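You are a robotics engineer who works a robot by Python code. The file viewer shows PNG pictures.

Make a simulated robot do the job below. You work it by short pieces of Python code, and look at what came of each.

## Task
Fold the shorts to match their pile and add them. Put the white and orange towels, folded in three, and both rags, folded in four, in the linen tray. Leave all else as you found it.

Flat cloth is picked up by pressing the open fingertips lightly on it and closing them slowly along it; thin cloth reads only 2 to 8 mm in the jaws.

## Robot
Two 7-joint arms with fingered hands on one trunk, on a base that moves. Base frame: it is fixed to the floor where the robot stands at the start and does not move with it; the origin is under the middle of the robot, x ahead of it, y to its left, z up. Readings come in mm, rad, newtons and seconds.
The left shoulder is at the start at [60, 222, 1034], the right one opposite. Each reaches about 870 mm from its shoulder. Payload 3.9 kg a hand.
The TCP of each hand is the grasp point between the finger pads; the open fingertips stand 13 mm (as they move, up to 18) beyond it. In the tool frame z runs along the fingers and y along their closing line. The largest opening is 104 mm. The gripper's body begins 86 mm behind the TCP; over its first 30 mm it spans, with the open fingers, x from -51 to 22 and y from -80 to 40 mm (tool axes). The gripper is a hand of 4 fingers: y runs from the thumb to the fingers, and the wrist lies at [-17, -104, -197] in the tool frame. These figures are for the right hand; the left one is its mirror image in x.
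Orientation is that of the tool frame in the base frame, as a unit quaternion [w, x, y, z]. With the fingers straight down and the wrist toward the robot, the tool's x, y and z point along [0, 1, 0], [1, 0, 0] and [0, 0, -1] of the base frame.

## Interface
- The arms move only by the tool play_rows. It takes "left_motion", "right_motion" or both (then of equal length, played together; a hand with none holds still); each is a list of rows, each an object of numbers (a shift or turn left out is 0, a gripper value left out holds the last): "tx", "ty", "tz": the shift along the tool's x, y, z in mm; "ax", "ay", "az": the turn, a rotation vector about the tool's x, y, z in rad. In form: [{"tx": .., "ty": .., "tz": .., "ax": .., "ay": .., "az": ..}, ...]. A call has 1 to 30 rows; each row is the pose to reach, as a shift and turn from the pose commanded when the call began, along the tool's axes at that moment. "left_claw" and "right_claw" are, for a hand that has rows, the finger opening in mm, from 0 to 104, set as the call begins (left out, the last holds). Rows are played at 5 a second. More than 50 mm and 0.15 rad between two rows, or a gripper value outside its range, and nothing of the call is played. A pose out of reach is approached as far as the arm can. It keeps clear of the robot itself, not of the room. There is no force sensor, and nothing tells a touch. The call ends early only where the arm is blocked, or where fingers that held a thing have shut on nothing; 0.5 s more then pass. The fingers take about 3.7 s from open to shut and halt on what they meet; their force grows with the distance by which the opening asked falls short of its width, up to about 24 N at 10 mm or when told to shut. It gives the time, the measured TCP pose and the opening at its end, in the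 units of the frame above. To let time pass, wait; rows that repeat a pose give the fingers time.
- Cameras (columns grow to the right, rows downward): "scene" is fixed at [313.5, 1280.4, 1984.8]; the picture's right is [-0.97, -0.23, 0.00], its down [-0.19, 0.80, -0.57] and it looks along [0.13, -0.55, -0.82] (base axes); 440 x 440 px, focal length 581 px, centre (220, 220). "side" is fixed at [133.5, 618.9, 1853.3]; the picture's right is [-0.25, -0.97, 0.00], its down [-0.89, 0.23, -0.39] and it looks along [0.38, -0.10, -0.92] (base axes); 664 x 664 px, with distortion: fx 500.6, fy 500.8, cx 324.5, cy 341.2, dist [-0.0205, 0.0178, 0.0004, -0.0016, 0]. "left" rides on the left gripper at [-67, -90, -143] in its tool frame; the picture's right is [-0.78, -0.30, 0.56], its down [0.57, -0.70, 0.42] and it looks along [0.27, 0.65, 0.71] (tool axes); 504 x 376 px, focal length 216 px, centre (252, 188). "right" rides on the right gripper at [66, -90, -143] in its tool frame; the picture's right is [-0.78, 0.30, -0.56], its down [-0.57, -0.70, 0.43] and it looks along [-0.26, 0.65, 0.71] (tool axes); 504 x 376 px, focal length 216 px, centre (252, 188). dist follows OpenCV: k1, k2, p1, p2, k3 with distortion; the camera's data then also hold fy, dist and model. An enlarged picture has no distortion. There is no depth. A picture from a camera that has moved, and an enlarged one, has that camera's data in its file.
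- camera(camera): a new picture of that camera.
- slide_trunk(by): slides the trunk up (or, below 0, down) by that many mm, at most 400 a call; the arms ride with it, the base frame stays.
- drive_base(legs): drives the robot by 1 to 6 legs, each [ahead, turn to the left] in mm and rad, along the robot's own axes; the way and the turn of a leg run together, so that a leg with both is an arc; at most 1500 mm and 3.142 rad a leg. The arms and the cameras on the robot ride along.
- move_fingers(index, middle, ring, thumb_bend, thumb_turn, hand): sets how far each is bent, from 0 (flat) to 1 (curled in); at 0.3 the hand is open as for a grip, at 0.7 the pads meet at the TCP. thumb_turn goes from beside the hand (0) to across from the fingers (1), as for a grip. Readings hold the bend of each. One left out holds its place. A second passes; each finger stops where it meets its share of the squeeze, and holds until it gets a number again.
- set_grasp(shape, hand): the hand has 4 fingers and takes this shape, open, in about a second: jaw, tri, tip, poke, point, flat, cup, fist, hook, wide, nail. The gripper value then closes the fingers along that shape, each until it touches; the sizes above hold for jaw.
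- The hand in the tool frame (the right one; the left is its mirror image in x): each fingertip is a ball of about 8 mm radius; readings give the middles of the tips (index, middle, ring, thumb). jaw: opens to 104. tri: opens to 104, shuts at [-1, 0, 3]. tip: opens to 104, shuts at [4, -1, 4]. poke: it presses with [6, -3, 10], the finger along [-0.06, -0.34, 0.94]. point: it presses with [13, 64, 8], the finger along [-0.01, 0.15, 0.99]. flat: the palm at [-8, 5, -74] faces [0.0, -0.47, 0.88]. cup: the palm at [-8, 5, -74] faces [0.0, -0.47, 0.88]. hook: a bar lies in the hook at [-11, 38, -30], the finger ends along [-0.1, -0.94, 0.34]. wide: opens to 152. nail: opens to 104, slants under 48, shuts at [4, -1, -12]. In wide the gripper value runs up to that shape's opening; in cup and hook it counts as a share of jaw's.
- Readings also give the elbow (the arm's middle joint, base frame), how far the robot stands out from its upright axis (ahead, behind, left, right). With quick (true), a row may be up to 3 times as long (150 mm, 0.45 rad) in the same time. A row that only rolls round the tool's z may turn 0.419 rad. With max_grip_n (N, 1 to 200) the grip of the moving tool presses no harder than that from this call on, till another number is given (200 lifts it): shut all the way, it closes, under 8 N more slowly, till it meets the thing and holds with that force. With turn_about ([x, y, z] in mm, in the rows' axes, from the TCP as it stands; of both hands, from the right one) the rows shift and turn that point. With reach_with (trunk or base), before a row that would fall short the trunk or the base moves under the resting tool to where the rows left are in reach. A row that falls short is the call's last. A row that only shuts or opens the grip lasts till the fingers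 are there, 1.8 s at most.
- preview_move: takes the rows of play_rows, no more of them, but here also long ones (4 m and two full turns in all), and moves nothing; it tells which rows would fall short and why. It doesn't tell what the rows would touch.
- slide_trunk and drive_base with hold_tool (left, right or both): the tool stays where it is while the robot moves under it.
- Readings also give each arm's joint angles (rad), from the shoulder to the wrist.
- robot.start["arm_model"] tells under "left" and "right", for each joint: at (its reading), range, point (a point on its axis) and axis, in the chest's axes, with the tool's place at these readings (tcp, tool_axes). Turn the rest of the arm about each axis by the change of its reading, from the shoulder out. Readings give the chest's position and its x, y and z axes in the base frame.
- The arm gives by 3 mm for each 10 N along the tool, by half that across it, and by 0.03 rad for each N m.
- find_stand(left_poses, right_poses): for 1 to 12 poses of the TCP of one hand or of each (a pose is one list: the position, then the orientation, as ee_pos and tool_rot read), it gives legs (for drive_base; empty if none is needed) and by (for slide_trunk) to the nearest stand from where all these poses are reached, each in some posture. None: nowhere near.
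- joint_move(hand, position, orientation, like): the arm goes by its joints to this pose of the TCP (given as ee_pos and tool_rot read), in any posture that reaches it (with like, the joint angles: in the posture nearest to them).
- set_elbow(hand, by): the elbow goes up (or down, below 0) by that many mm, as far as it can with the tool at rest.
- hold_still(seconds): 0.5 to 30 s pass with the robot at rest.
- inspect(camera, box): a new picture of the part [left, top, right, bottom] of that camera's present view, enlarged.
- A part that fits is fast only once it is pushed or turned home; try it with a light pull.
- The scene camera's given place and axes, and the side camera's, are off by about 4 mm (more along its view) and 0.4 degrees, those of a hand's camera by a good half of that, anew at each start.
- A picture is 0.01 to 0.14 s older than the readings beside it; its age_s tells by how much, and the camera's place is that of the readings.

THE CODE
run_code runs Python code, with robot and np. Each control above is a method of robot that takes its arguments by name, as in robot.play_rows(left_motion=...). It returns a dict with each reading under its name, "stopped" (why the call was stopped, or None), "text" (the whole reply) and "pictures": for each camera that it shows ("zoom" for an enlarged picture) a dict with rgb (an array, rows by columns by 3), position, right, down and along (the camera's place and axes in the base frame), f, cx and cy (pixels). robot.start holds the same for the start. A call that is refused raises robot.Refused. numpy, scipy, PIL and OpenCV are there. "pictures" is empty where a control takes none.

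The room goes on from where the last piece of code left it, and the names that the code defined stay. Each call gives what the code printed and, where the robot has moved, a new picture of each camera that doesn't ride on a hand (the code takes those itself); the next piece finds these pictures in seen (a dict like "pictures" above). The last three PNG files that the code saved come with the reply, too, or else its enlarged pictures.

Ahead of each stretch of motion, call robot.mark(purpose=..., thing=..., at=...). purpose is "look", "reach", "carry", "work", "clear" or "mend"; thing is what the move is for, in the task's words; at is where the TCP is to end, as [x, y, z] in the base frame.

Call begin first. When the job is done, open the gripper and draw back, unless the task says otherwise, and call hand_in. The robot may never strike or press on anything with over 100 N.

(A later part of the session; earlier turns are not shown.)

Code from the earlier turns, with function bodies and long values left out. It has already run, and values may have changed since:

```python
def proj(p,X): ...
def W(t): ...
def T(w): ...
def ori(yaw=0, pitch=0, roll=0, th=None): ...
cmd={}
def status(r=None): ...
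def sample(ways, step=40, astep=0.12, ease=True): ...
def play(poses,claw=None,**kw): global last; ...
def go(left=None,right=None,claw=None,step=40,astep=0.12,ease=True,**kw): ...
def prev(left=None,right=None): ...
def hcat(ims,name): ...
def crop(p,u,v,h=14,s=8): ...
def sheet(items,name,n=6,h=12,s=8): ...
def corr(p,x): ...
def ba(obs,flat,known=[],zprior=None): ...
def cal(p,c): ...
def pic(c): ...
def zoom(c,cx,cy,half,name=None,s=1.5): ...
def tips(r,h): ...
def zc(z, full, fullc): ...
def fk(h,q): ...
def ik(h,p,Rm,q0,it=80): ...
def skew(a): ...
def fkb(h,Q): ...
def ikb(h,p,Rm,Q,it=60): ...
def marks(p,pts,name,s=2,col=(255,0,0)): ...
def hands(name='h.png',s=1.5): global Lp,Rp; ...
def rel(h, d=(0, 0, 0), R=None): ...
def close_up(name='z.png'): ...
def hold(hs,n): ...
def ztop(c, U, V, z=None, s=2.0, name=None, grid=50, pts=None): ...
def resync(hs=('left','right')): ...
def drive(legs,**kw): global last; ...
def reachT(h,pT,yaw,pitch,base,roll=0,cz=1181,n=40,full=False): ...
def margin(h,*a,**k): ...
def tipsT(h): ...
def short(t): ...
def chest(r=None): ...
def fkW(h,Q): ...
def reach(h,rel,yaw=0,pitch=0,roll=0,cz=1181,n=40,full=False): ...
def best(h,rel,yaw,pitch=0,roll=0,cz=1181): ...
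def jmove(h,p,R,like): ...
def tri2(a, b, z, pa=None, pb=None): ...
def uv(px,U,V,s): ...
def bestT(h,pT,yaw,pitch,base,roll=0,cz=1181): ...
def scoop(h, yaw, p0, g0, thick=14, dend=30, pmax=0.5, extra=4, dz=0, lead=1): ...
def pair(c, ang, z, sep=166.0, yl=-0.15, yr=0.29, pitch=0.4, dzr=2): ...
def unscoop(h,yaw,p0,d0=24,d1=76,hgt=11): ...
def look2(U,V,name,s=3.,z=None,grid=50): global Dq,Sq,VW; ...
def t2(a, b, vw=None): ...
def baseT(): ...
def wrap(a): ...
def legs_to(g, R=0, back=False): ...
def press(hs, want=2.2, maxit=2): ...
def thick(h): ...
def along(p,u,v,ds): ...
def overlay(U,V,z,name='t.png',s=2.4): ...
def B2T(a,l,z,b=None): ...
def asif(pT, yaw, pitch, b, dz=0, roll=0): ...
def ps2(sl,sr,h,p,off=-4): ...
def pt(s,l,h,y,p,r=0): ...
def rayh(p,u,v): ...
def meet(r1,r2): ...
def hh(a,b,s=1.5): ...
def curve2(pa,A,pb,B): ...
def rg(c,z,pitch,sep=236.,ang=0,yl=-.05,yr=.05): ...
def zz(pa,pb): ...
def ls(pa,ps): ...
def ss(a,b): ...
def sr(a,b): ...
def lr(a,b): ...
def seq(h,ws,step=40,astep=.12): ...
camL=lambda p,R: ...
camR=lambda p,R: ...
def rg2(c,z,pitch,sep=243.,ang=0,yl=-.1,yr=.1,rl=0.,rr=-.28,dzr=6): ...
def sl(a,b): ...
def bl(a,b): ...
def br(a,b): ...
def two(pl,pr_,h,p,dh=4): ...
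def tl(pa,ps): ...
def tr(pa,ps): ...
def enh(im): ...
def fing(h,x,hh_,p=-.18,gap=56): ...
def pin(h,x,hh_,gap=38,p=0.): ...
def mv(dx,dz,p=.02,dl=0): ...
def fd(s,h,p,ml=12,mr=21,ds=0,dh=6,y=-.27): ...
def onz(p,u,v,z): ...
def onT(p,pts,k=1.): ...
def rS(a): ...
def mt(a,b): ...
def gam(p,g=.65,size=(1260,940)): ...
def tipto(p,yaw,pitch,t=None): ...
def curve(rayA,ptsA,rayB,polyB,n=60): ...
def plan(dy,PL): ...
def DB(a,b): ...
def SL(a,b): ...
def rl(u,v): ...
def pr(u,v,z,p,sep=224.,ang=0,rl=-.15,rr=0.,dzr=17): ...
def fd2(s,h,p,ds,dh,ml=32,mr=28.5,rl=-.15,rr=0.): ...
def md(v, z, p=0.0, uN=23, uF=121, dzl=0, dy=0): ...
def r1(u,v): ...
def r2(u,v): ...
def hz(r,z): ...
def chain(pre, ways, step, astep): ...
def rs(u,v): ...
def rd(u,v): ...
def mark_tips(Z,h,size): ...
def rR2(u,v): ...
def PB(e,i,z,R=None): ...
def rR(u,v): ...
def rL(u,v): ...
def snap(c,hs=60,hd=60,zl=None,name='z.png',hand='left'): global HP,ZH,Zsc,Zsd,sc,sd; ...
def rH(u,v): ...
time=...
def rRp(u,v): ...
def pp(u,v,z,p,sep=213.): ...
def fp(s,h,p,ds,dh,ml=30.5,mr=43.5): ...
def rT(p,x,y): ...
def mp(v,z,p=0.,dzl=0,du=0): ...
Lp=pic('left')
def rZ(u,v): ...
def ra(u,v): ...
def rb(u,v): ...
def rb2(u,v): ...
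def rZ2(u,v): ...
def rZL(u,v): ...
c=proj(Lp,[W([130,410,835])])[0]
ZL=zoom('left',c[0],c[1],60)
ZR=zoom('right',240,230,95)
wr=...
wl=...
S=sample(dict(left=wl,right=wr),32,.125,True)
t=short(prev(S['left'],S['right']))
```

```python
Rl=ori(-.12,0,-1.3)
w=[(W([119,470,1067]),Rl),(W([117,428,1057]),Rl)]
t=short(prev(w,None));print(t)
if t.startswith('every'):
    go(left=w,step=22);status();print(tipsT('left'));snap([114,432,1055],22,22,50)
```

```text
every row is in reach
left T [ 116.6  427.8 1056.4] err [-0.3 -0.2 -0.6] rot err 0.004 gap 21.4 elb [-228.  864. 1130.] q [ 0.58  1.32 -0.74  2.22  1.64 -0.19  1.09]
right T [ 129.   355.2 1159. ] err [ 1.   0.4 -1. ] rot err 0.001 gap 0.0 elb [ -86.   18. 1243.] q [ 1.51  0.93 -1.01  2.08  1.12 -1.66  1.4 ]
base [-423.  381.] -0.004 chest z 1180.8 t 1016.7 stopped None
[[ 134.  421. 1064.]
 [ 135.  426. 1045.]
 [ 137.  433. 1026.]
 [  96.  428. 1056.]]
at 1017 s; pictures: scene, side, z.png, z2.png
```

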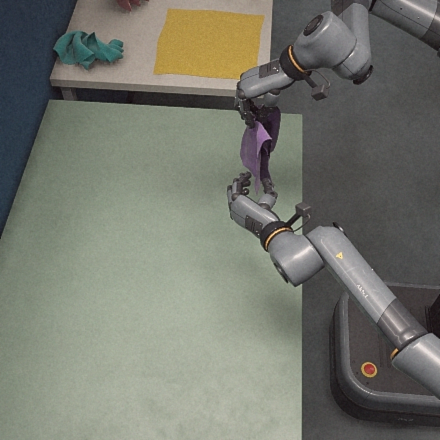

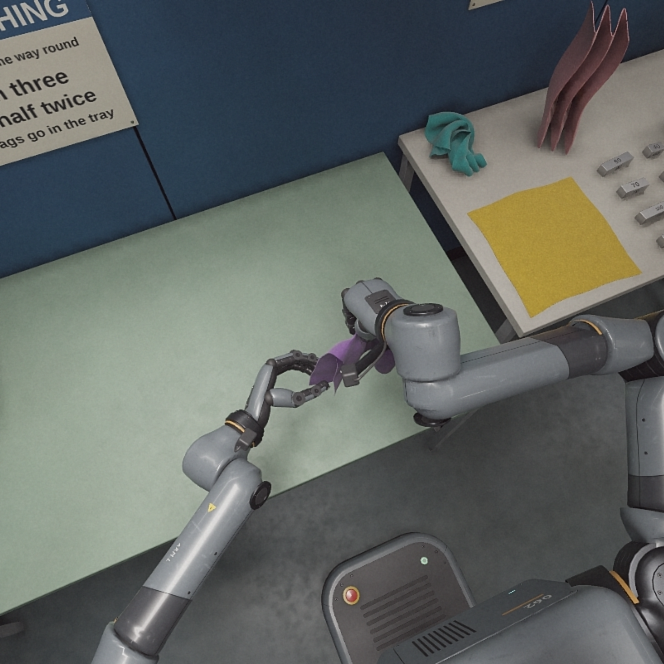

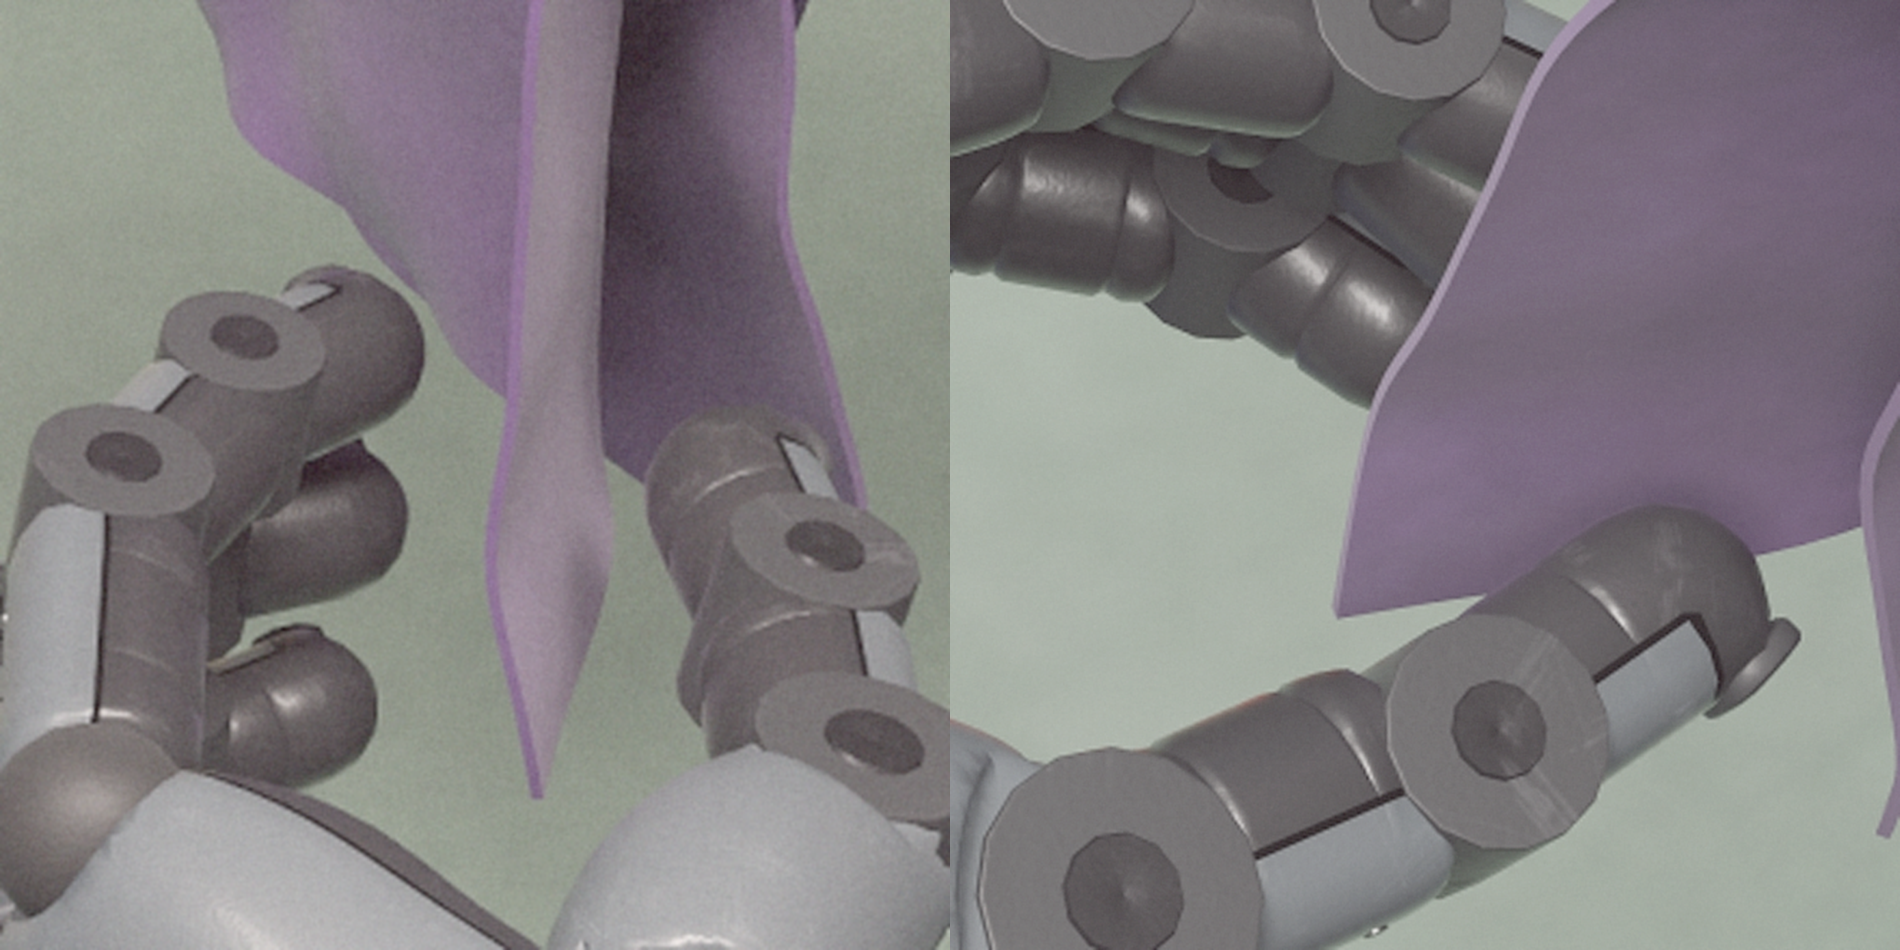

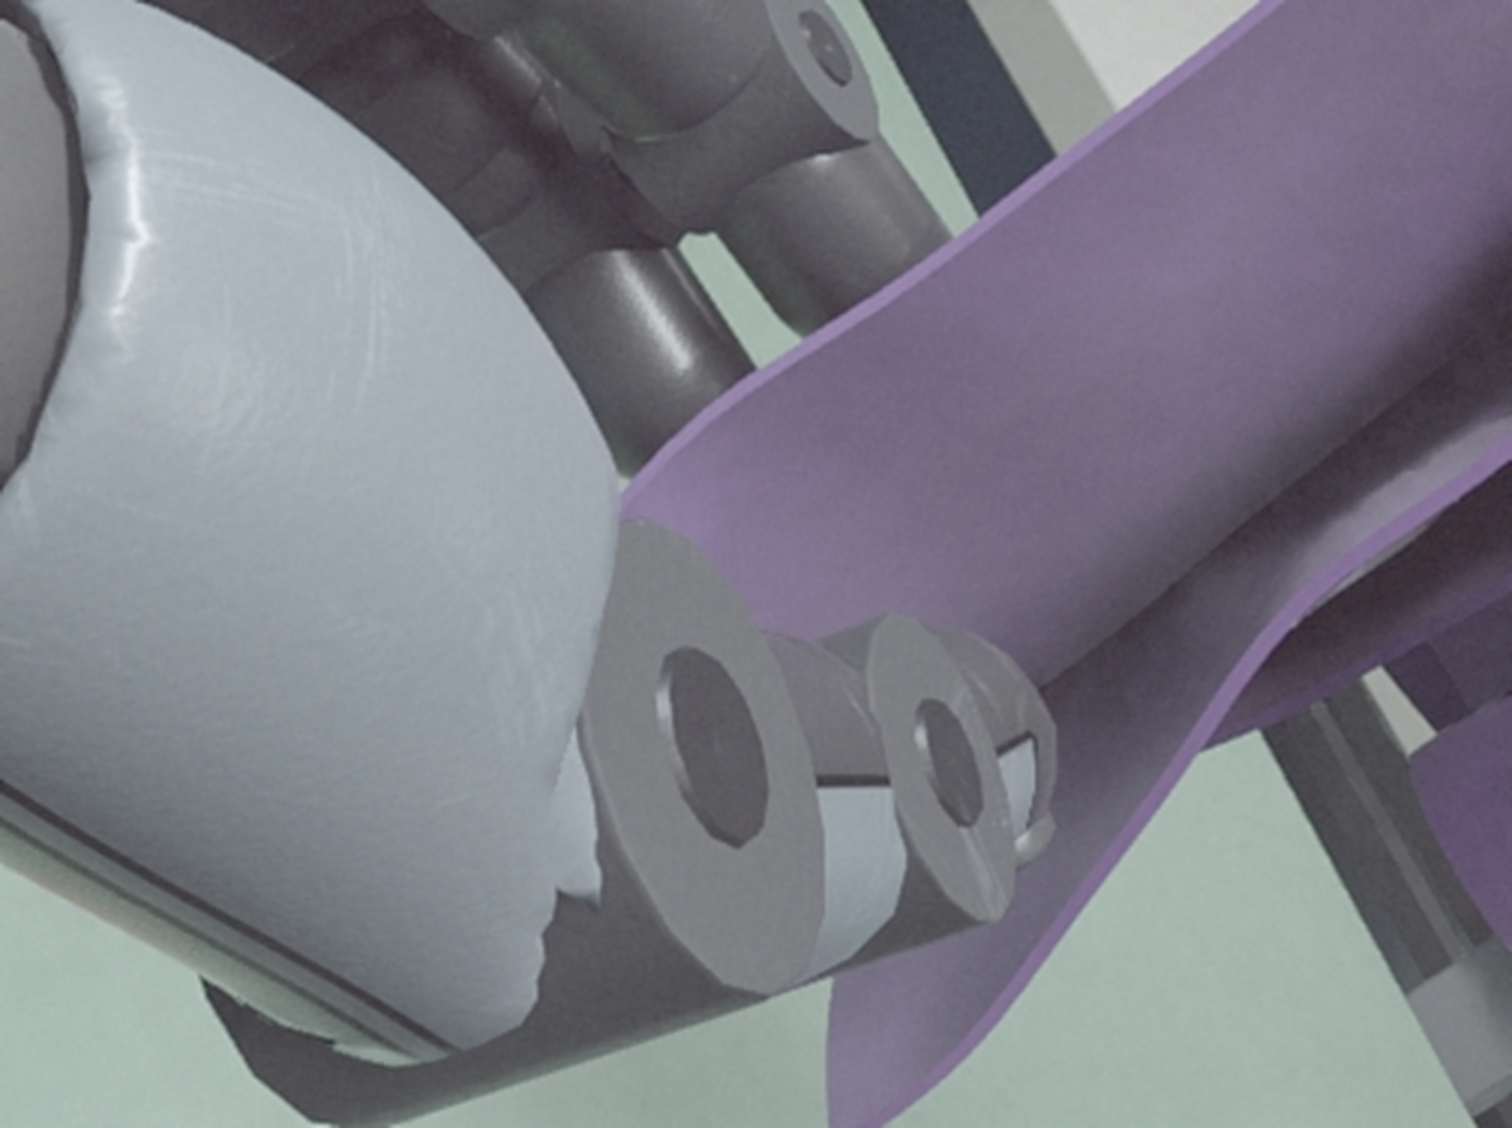

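```python
play(hold(['left'],5),claw=dict(left=0));print(thick('left'))
wl=[(W([118,452,1090]),ori(-.25,0,-.95)),(W([120,468,1135]),ori(-.45,0,-.55)),(W([122,468,1175]),ori(-.7,.02,-.15))]
wr=[(W([128,355,1158]),ori(.03,.05,.2)),(W([128,356,1150]),ori(.06,.05,.42)),(W([128,358,1138]),ori(.1,.03,.65))]
wl2=[(W([124,462,1205]),ori(-1.1,.03,.3)),(W([128,445,1226]),ori(-1.5,.05,.72)),(W([130,430,1236]),ori(-1.9,.05,1.1))]
wr2=[(W([135,305,1120]),ori(.2,0,.9)),(W([155,275,1065]),ori(.33,0,1.12)),(W([170,275,1015]),ori(.45,0,1.3))]
t=short(prev(wl+wl2,wr+wr2));print(t)
S1=sample(dict(left=wl,right=wr),30,.13,True);print([(int(np.linalg.norm(camL(*a_)-camR(*b_))),int(np.linalg.norm(a_[0]-b_[0]))) for a_,b_ in zip(S1['left'],S1['right'])])
if t.startswith('every'):
    play(S1);status();print(thick('left'),thick('right'));snap([120,410,1110],55,55)
```

```text
[1.7 0.3]
every row is in reach
[(191, 124), (185, 120), (181, 119), (178, 116), (174, 113), (172, 112), (171, 112), (172, 111), (173, 111), (177, 112), (180, 114), (183, 116)]
left T [ 122.7  467.9 1175.1] err [ 0.7 -0.   0.1] rot err 0.005 gap 0.0 elb [-146.  817. 1228.] q [ 1.28  1.24 -0.72  2.02  1.7  -1.26  0.47]
right T [ 128.9  357.5 1137.9] err [ 0.9 -0.4 -0.1] rot err 0.003 gap 0.0 elb [-152.  -63. 1166.] q [ 1.03  1.15 -0.72  2.22  1.2  -1.02  1.43]
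base [-423.  381.] -0.004 chest z 1178.4 t 1022.2 stopped None
[ 1.5 -0.6] [4.3 3.6]
at 1023 s; pictures: scene, side, z.png
```

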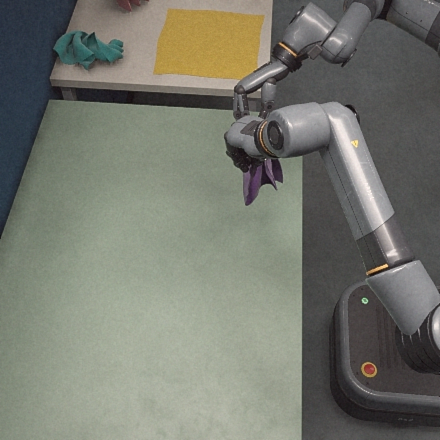

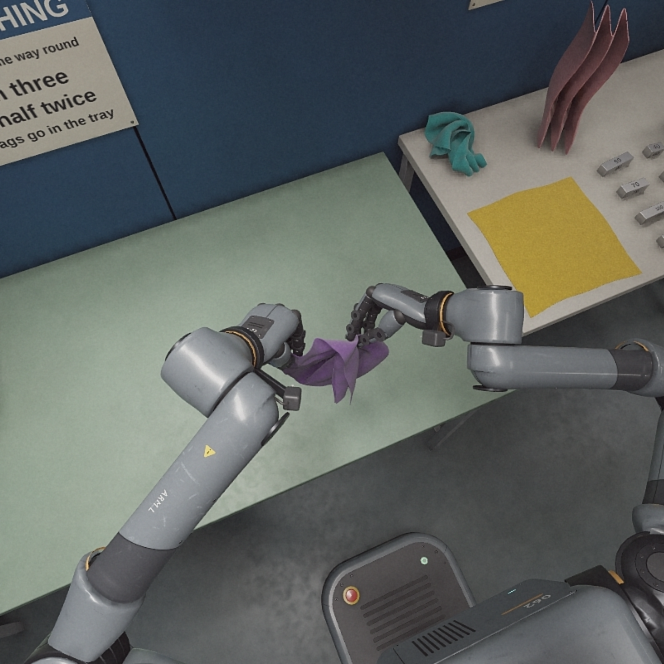

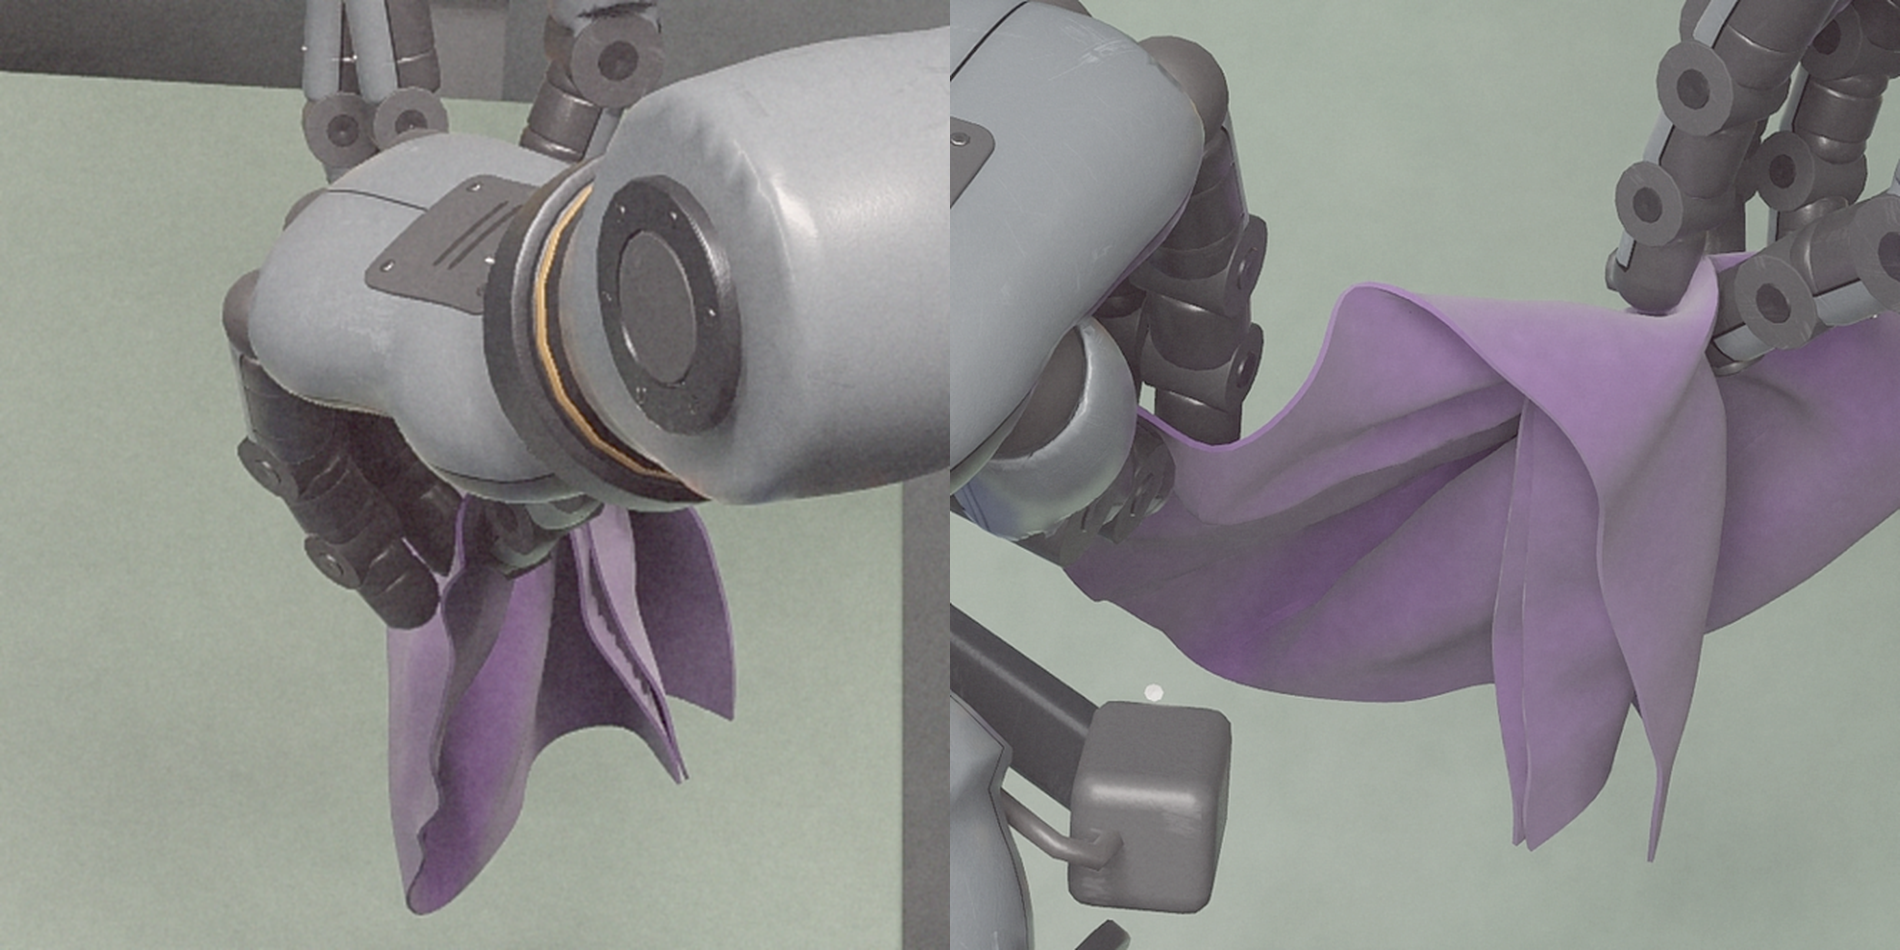

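```python
S=sample(dict(left=wl2,right=wr2),34,.13,True);S={h:[cmd[h]]*3+S[h] for h in S}
print([int(np.linalg.norm(camL(*a_)-camR(*b_))) for a_,b_ in zip(S['left'],S['right'])])
t=short(prev(S['left'],S['right']));print(t)
if t.startswith('every'):
    play(S,claw=dict(right=24));status();print(thick('left'));time.sleep(2.5);snap([120,410,1020],70,62,95,hand='right')
```

```text
[183, 183, 183, 194, 216, 240, 264, 289, 314, 339, 364, 389, 412, 429, 445, 459, 469, 473]
every row is in reach
left T [ 129.7  429.9 1235.4] err [-0.3 -0.1 -0.6] rot err 0.004 gap 0.0 elb [-190.  850. 1200.] q [ 0.98  1.35 -0.48  2.29  1.62 -0.68 -0.99]
right T [ 170.4  274.5 1014.5] err [ 0.5 -0.4 -0.5] rot err 0.004 gap 23.5 elb [-180.  -36. 1042.] q [ 0.6   0.85 -0.38  1.53  2.16 -1.05  0.25]
base [-423.  381.] -0.004 chest z 1181.9 t 1027.7 stopped None
[-0.4 -0.6]
at 1034 s; pictures: scene, side, z.png, z2.png
```

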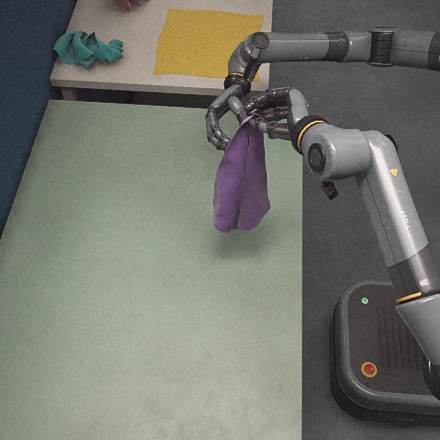

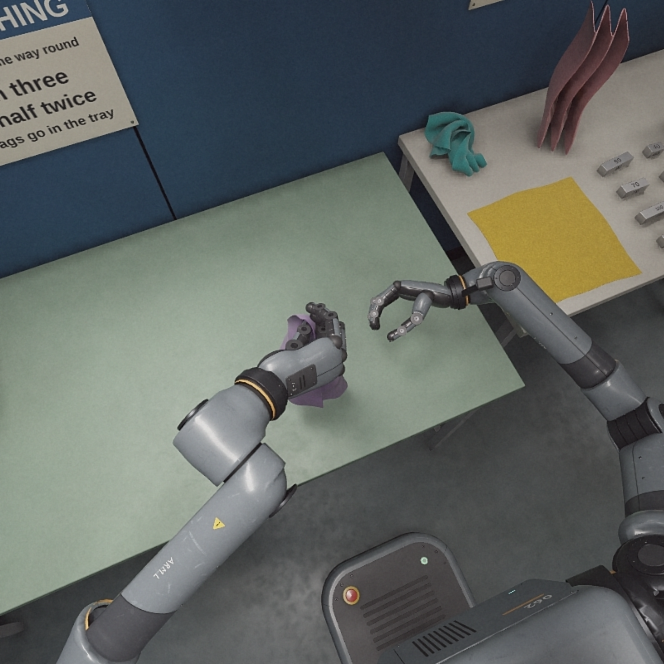

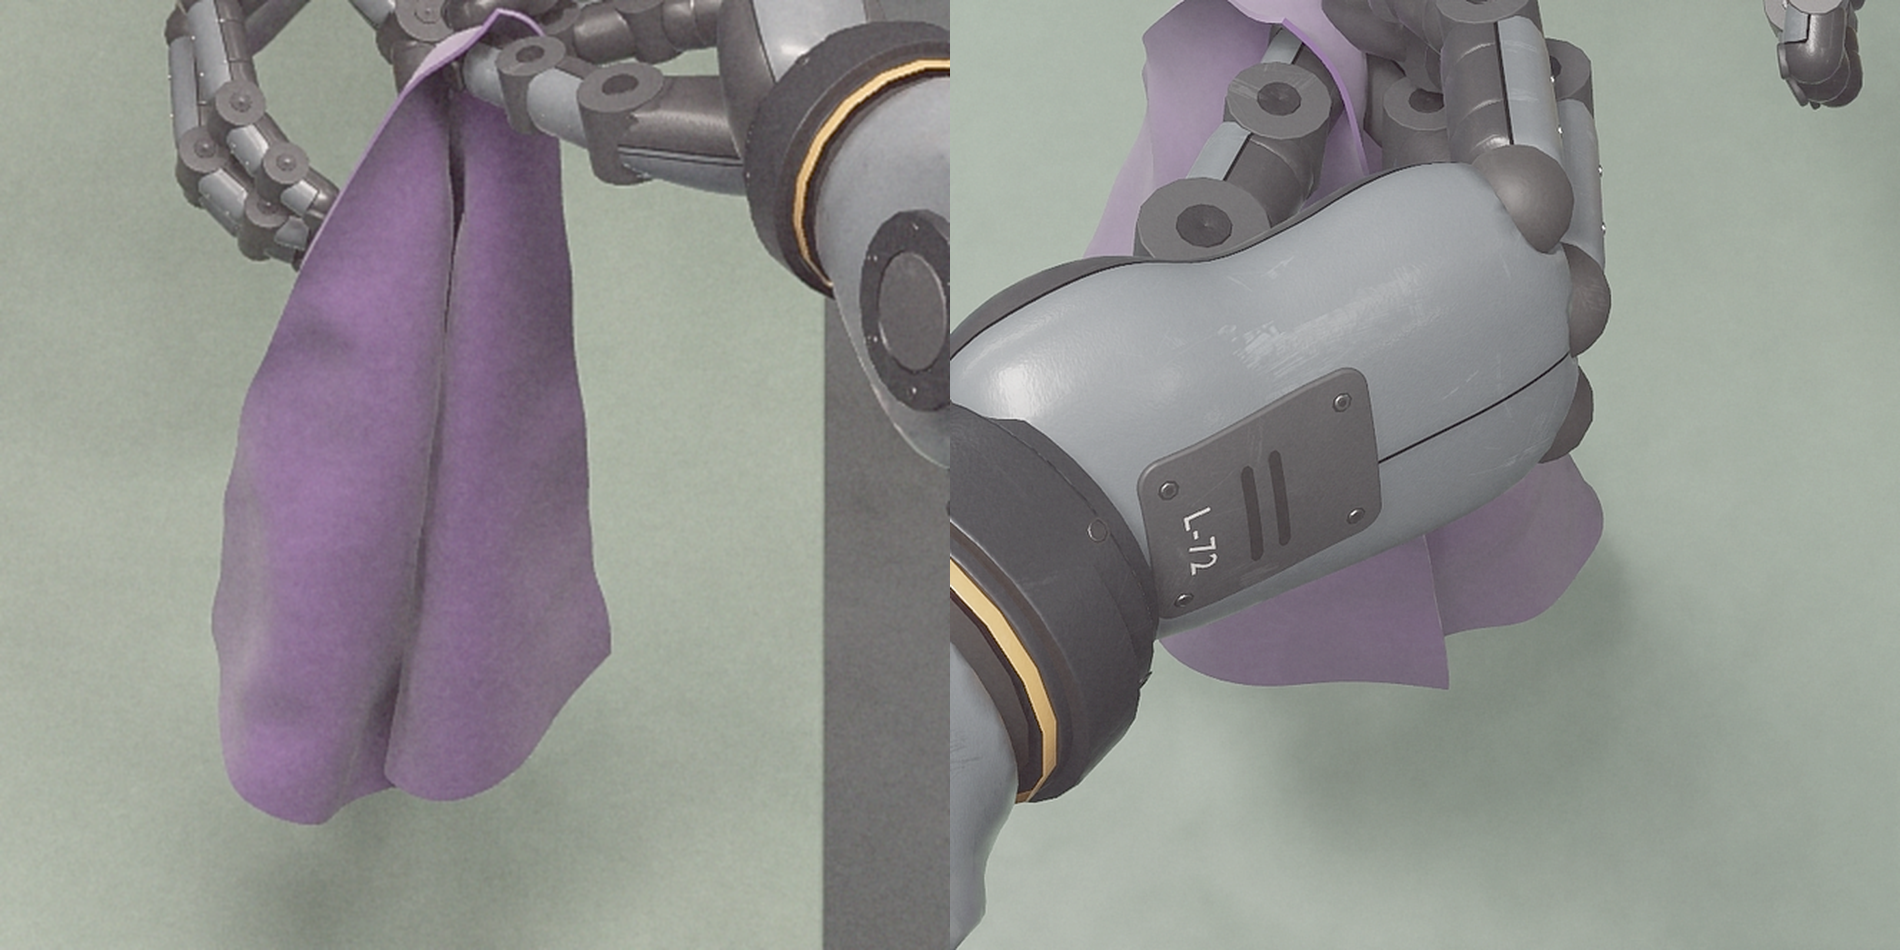

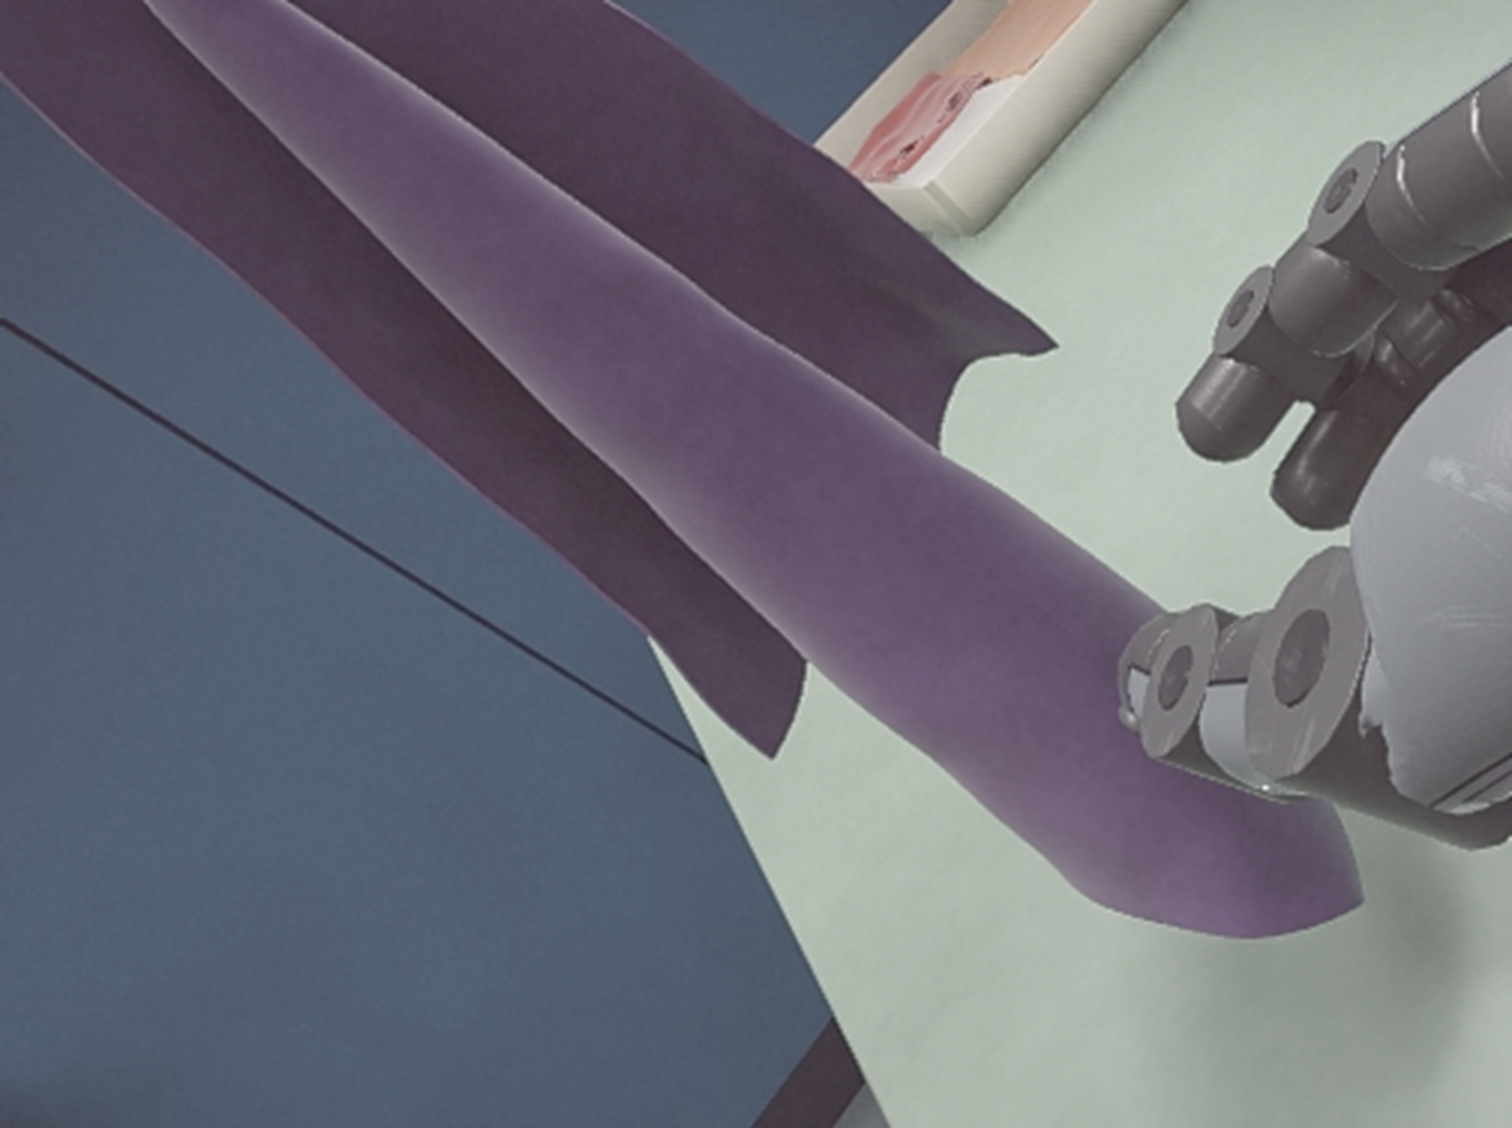

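```python
print('B',mt(rs(611,653),rd(1448,688)),mt(rs(611,653),rH(774,758)),mt(rd(1448,688),rH(774,758)))
print('edge');curve(rs,[(608,620),(597,580),(590,520),(586,440)],rd,[(1448,688),(1444,640),(1436,585),(1424,535),(1405,470),(1380,400)],200)
print('edge by right');curve(rs,[(608,620),(597,580),(590,520),(586,440)],rH,[(774,758),(705,700),(650,635),(550,545),(390,415),(240,275),(0,75)],200)
print('low edge');curve(rs,[(585,680),(555,715),(525,765),(490,790)],rd,[(1448,688),(1380,682),(1310,683),(1250,686),(1200,676),(1160,640)],200)
print('middle fold');curve(rd,[(1590,490),(1602,520),(1580,570),(1550,608),(1500,627),(1447,637)],rH,[(800,650),(940,765),(1050,860),(1090,900),(1160,925),(1240,938),(1310,925),(1362,902)],200)
```

```text
B (array([ 83., 426., 973.]), np.float64(5.0)) (array([ 85., 431., 976.]), np.float64(8.4)) (array([ 87., 426., 977.]), np.float64(6.2))
edge
(608, 620) [ 83. 426. 988.] 0.0
(597, 580) [  88.  425. 1007.] 0.0
(590, 520) [  92.  425. 1038.] 0.0
(586, 440) [  96.  428. 1079.] 0.0
edge by right
(608, 620) [  95.  581. 1199.] 3.9
(597, 580) [  97.  567. 1196.] 2.3
(590, 520) [ 100.  545. 1192.] 2.2
(586, 440) [ 102.  515. 1187.] 3.4
low edge
(585, 680) [  91.  471. 1019.] 0.8
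(555, 715) [  99.  475. 1004.] 0.0
(525, 765) [106. 467. 966.] 0.1
(490, 790) [117. 480. 968.] 0.0
middle fold
(1590, 490) [115. 375. 980.] 0.0
(1602, 520) [137. 357. 875.] 0.0
(1580, 570) [126. 369. 878.] 0.0
(1550, 608) [119. 380. 879.] 0.0
(1500, 627) [109. 400. 917.] 0.0
(1447, 637) [109. 415. 928.] 0.0
at 1034 s; pictures: none, as the robot has not moved
```

```python
wl=[(W([130,430,1240]),ori(-1.15,.05,1.1))];wr=[(W([100,305,1020]),ori(.05,0,1.3))]
S=sample(dict(left=wl,right=wr),30,.1,True);t=short(prev(S['left'],S['right']+[]));print(t,len(S['left']))
if t.startswith('every'):
    play(S);status();print(thick('left'));time.sleep(2.5);snap([105,400,1010],45,42,70,hand='right')
```

```text
every row is in reach 9
left T [ 130.1  429.1 1239.4] err [ 0.3 -0.9 -0.6] rot err 0.005 gap 0.0 elb [-109.  782. 1206.] q [ 1.29  1.05 -0.85  2.37  0.62 -1.4   0.05]
right T [ 100.6  303.9 1019.8] err [ 0.8 -1.  -0.2] rot err 0.004 gap 23.5 elb [-266. -112. 1108.] q [ 0.37  1.31 -0.67  2.26  1.39 -0.13  1.22]
base [-423.  381.] -0.004 chest z 1180.4 t 1036.3 stopped None
[-1.4 -0.9]
at 1038 s; pictures: scene, side, z.png, z2.png
```

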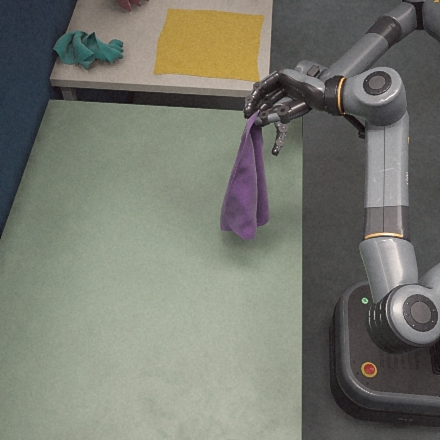

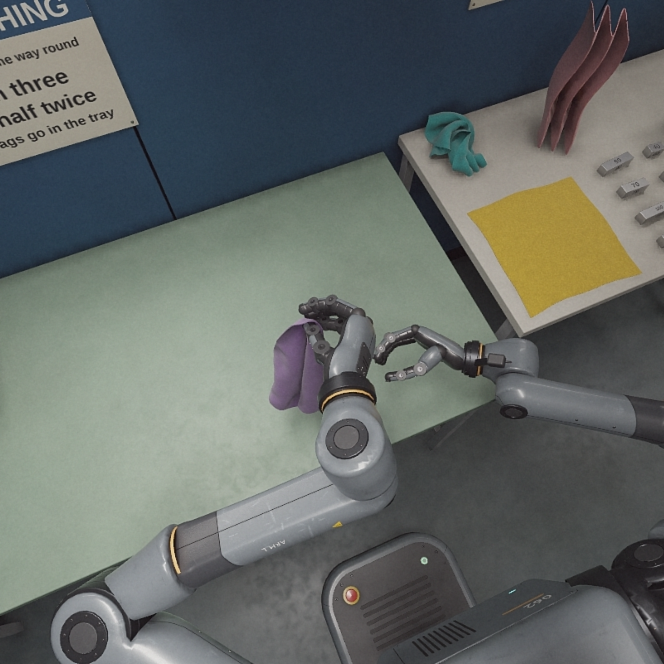

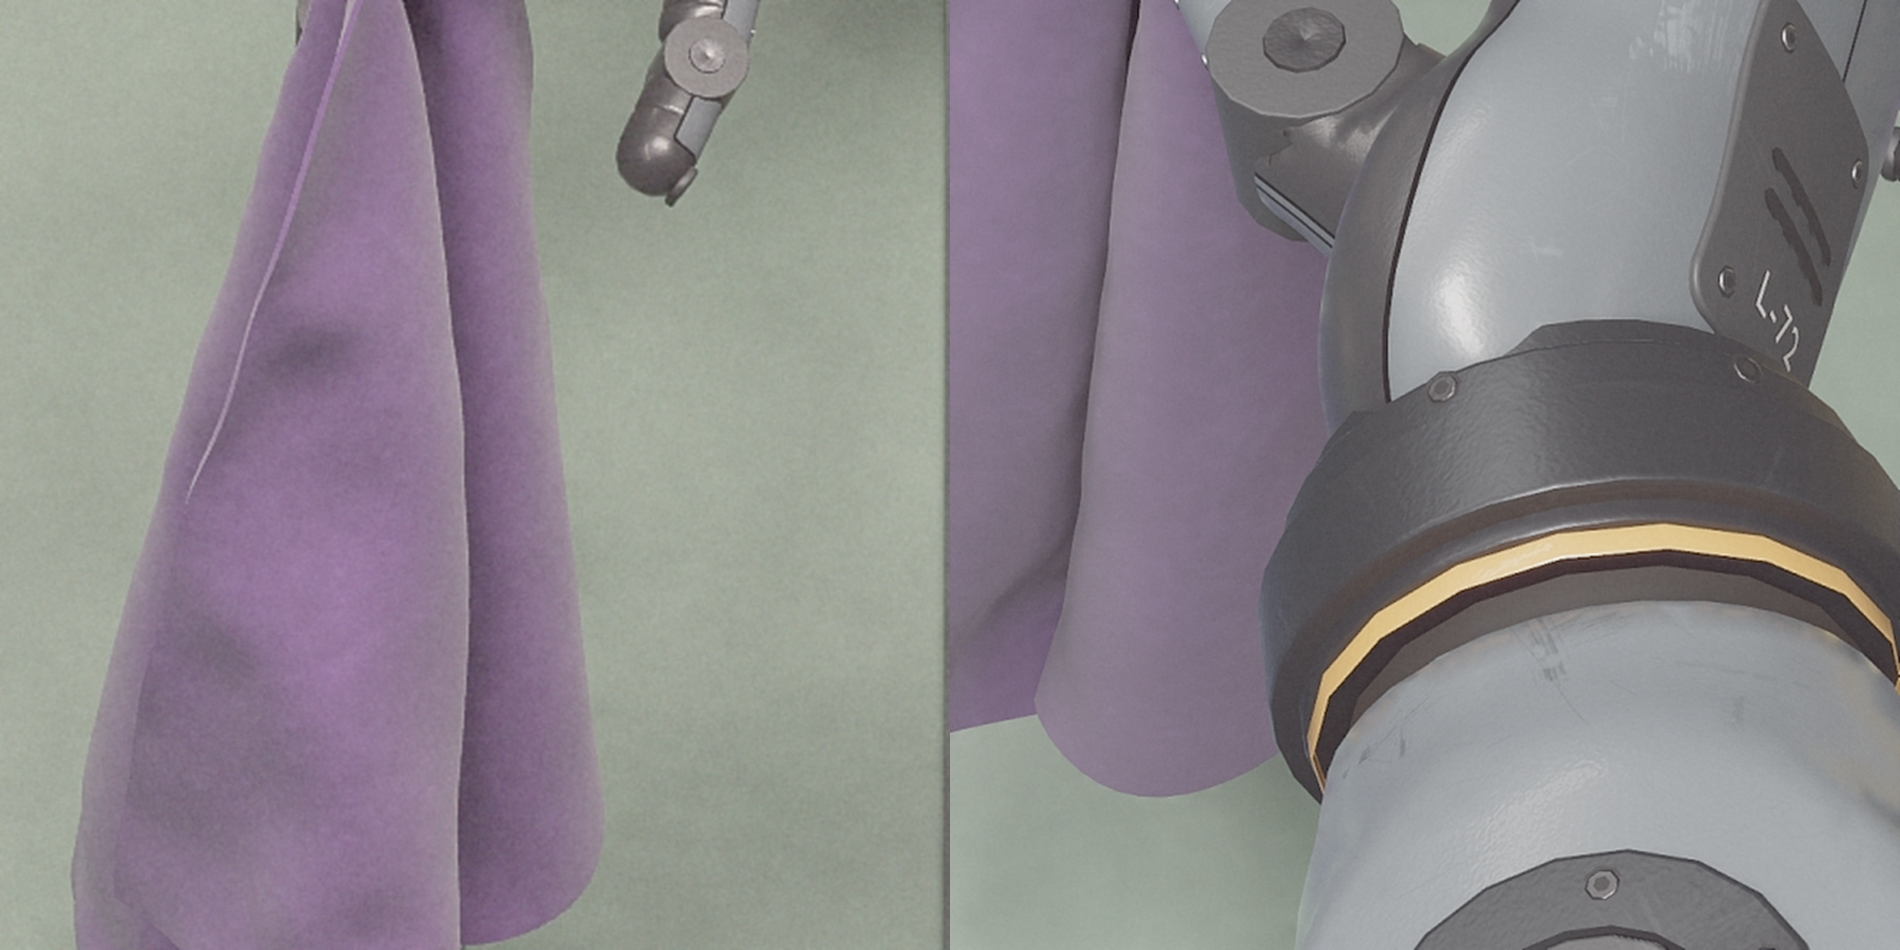

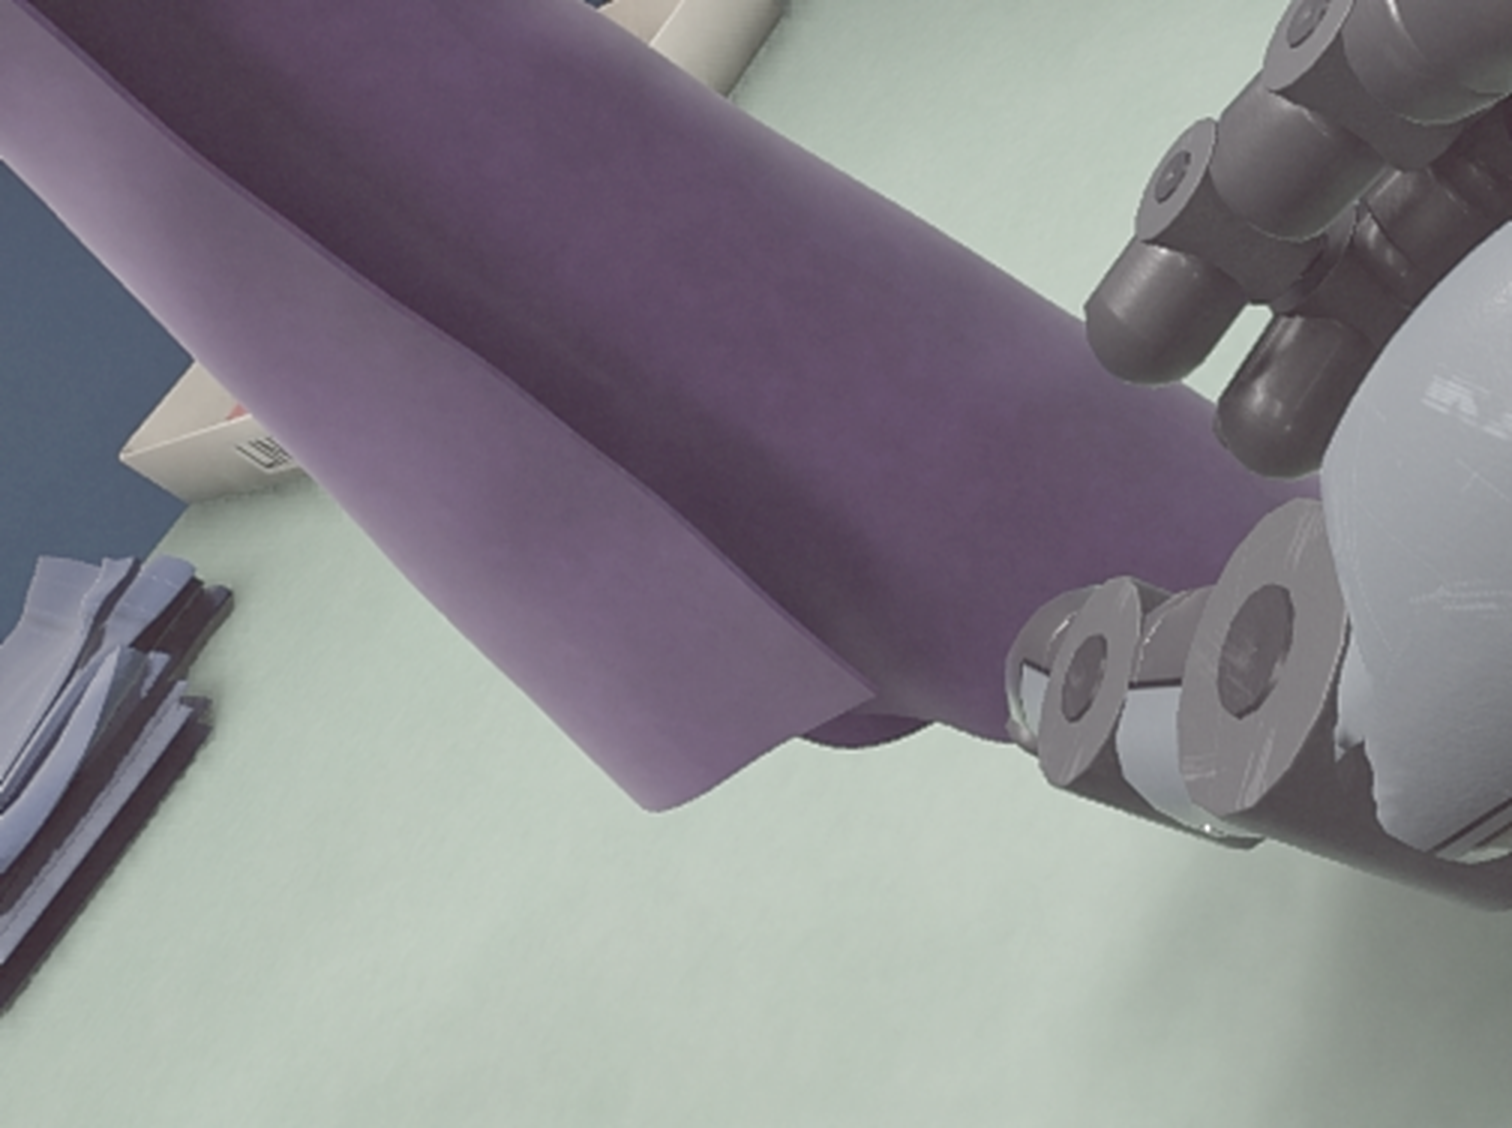

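```python
for z in(970,979,988):print(z,hz(rH(876,695),z),hz(rH(800,738),z-5),hz(rH(655,810),z-12))
Lp=pic('left');print(proj(Lp,[W([98,396,979]),W([110,400,1100])]),T(Lp['position']),T(ZH['position']));gam(Lp,.6,(1260,940)).save('h.png')
```

```text
970 [110. 415. 970.] [105. 438. 965.] [ 95. 483. 958.]
979 [104. 401. 979.] [100. 423. 974.] [ 90. 467. 967.]
988 [ 99. 387. 988.] [ 95. 409. 983.] [ 86. 450. 976.]
[[551.63860508  90.57065365]
 [405.5825529  143.88889678]] [ -50.49080337  446.32430068 1239.85461749] [  17.22369672  179.81655728 1123.        ]
at 1038 s; pictures: h.png
```

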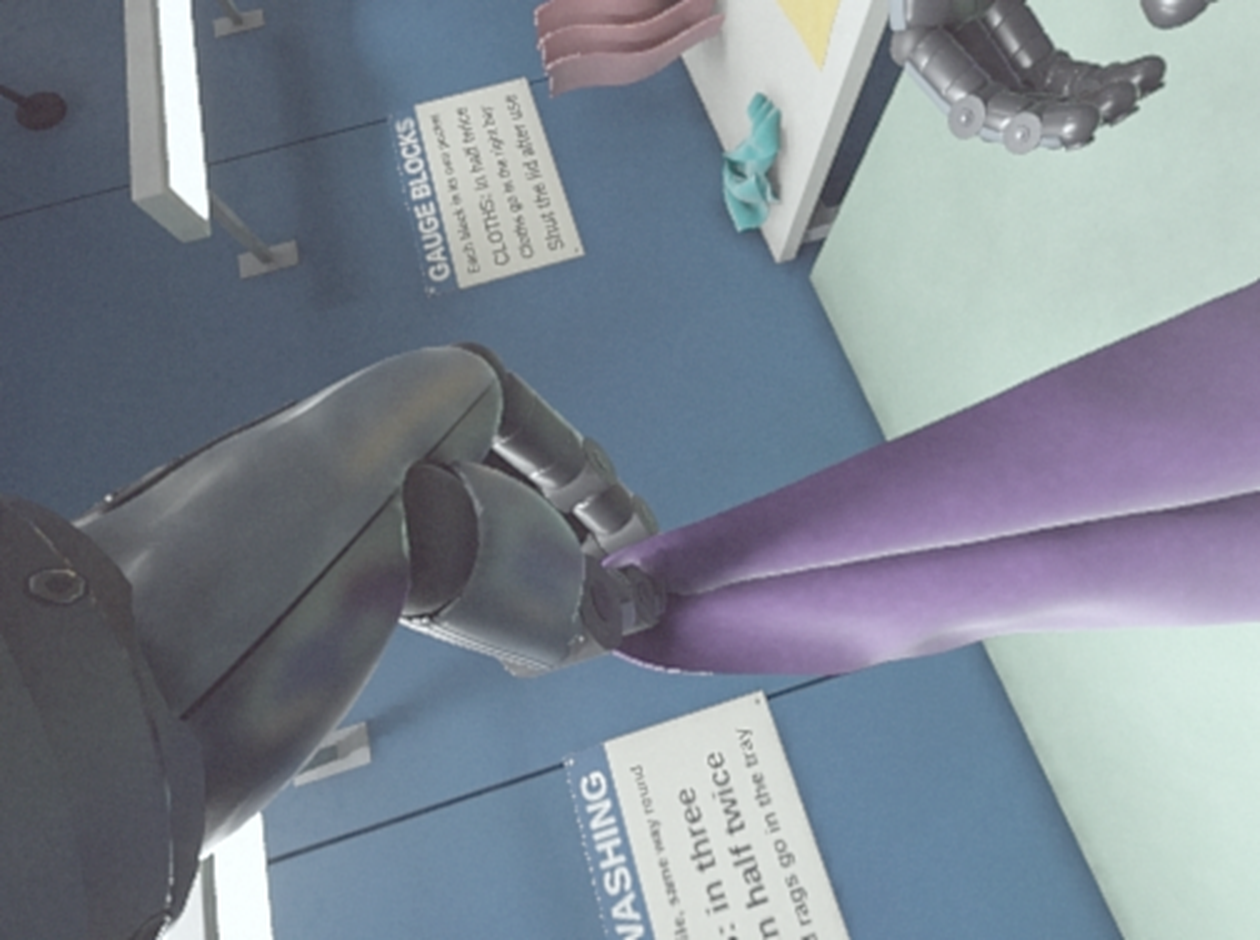

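```python
curve(rH,[(740,575),(640,480),(450,340),(300,225),(150,110)],lambda u,v:rayh(Lp,u/2.5,v/2.5),[(650,548),(760,495),(890,440),(1000,392),(1130,335),(1260,281)],200)
rB0=rH(876,695)
Rr=ori(.08,0,1.4)
w=[(W([101,335,1016]),ori(.06,0,1.35)),(W([103,366,1012]),Rr)]
t=short(prev(None,w+[(W([101,416,1005]),Rr)]));print(t)
if t.startswith('every'):
    robot.mark(purpose='mend',thing='purple rag',at=[float(x) for x in W([101,416,1005])])
    go(right=w,step=24);status();print(tipsT('right'));snap([105,395,1000],30,42,55,hand='right')
```

```text
(740, 575) [ 107.  399. 1011.] 3.4
(640, 480) [ 108.  401. 1030.] 0.0
(450, 340) [ 108.  404. 1062.] 0.1
(300, 225) [ 109.  406. 1085.] 0.1
(150, 110) [ 110.  409. 1107.] 0.0
every row is in reach
left T [ 130.5  429.8 1239.3] err [ 0.5 -0.1 -0.7] rot err 0.005 gap 0.0 elb [-110.  784. 1206.] q [ 1.29  1.05 -0.85  2.37  0.62 -1.4   0.05]
right T [ 103.9  365.9 1010.8] err [ 0.9  0.1 -1.2] rot err 0.006 gap 23.5 elb [-249.  -71. 1030.] q [ 0.34  1.   -0.68  2.18  1.13 -0.22  1.32]
base [-423.  381.] -0.004 chest z 1180.5 t 1039.1 stopped None
[[ 123.  373. 1019.]
 [ 123.  369.  998.]
 [ 125.  363.  981.]
 [  83.  367. 1010.]]
at 1039 s; pictures: scene, side, z.png, z2.png
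```

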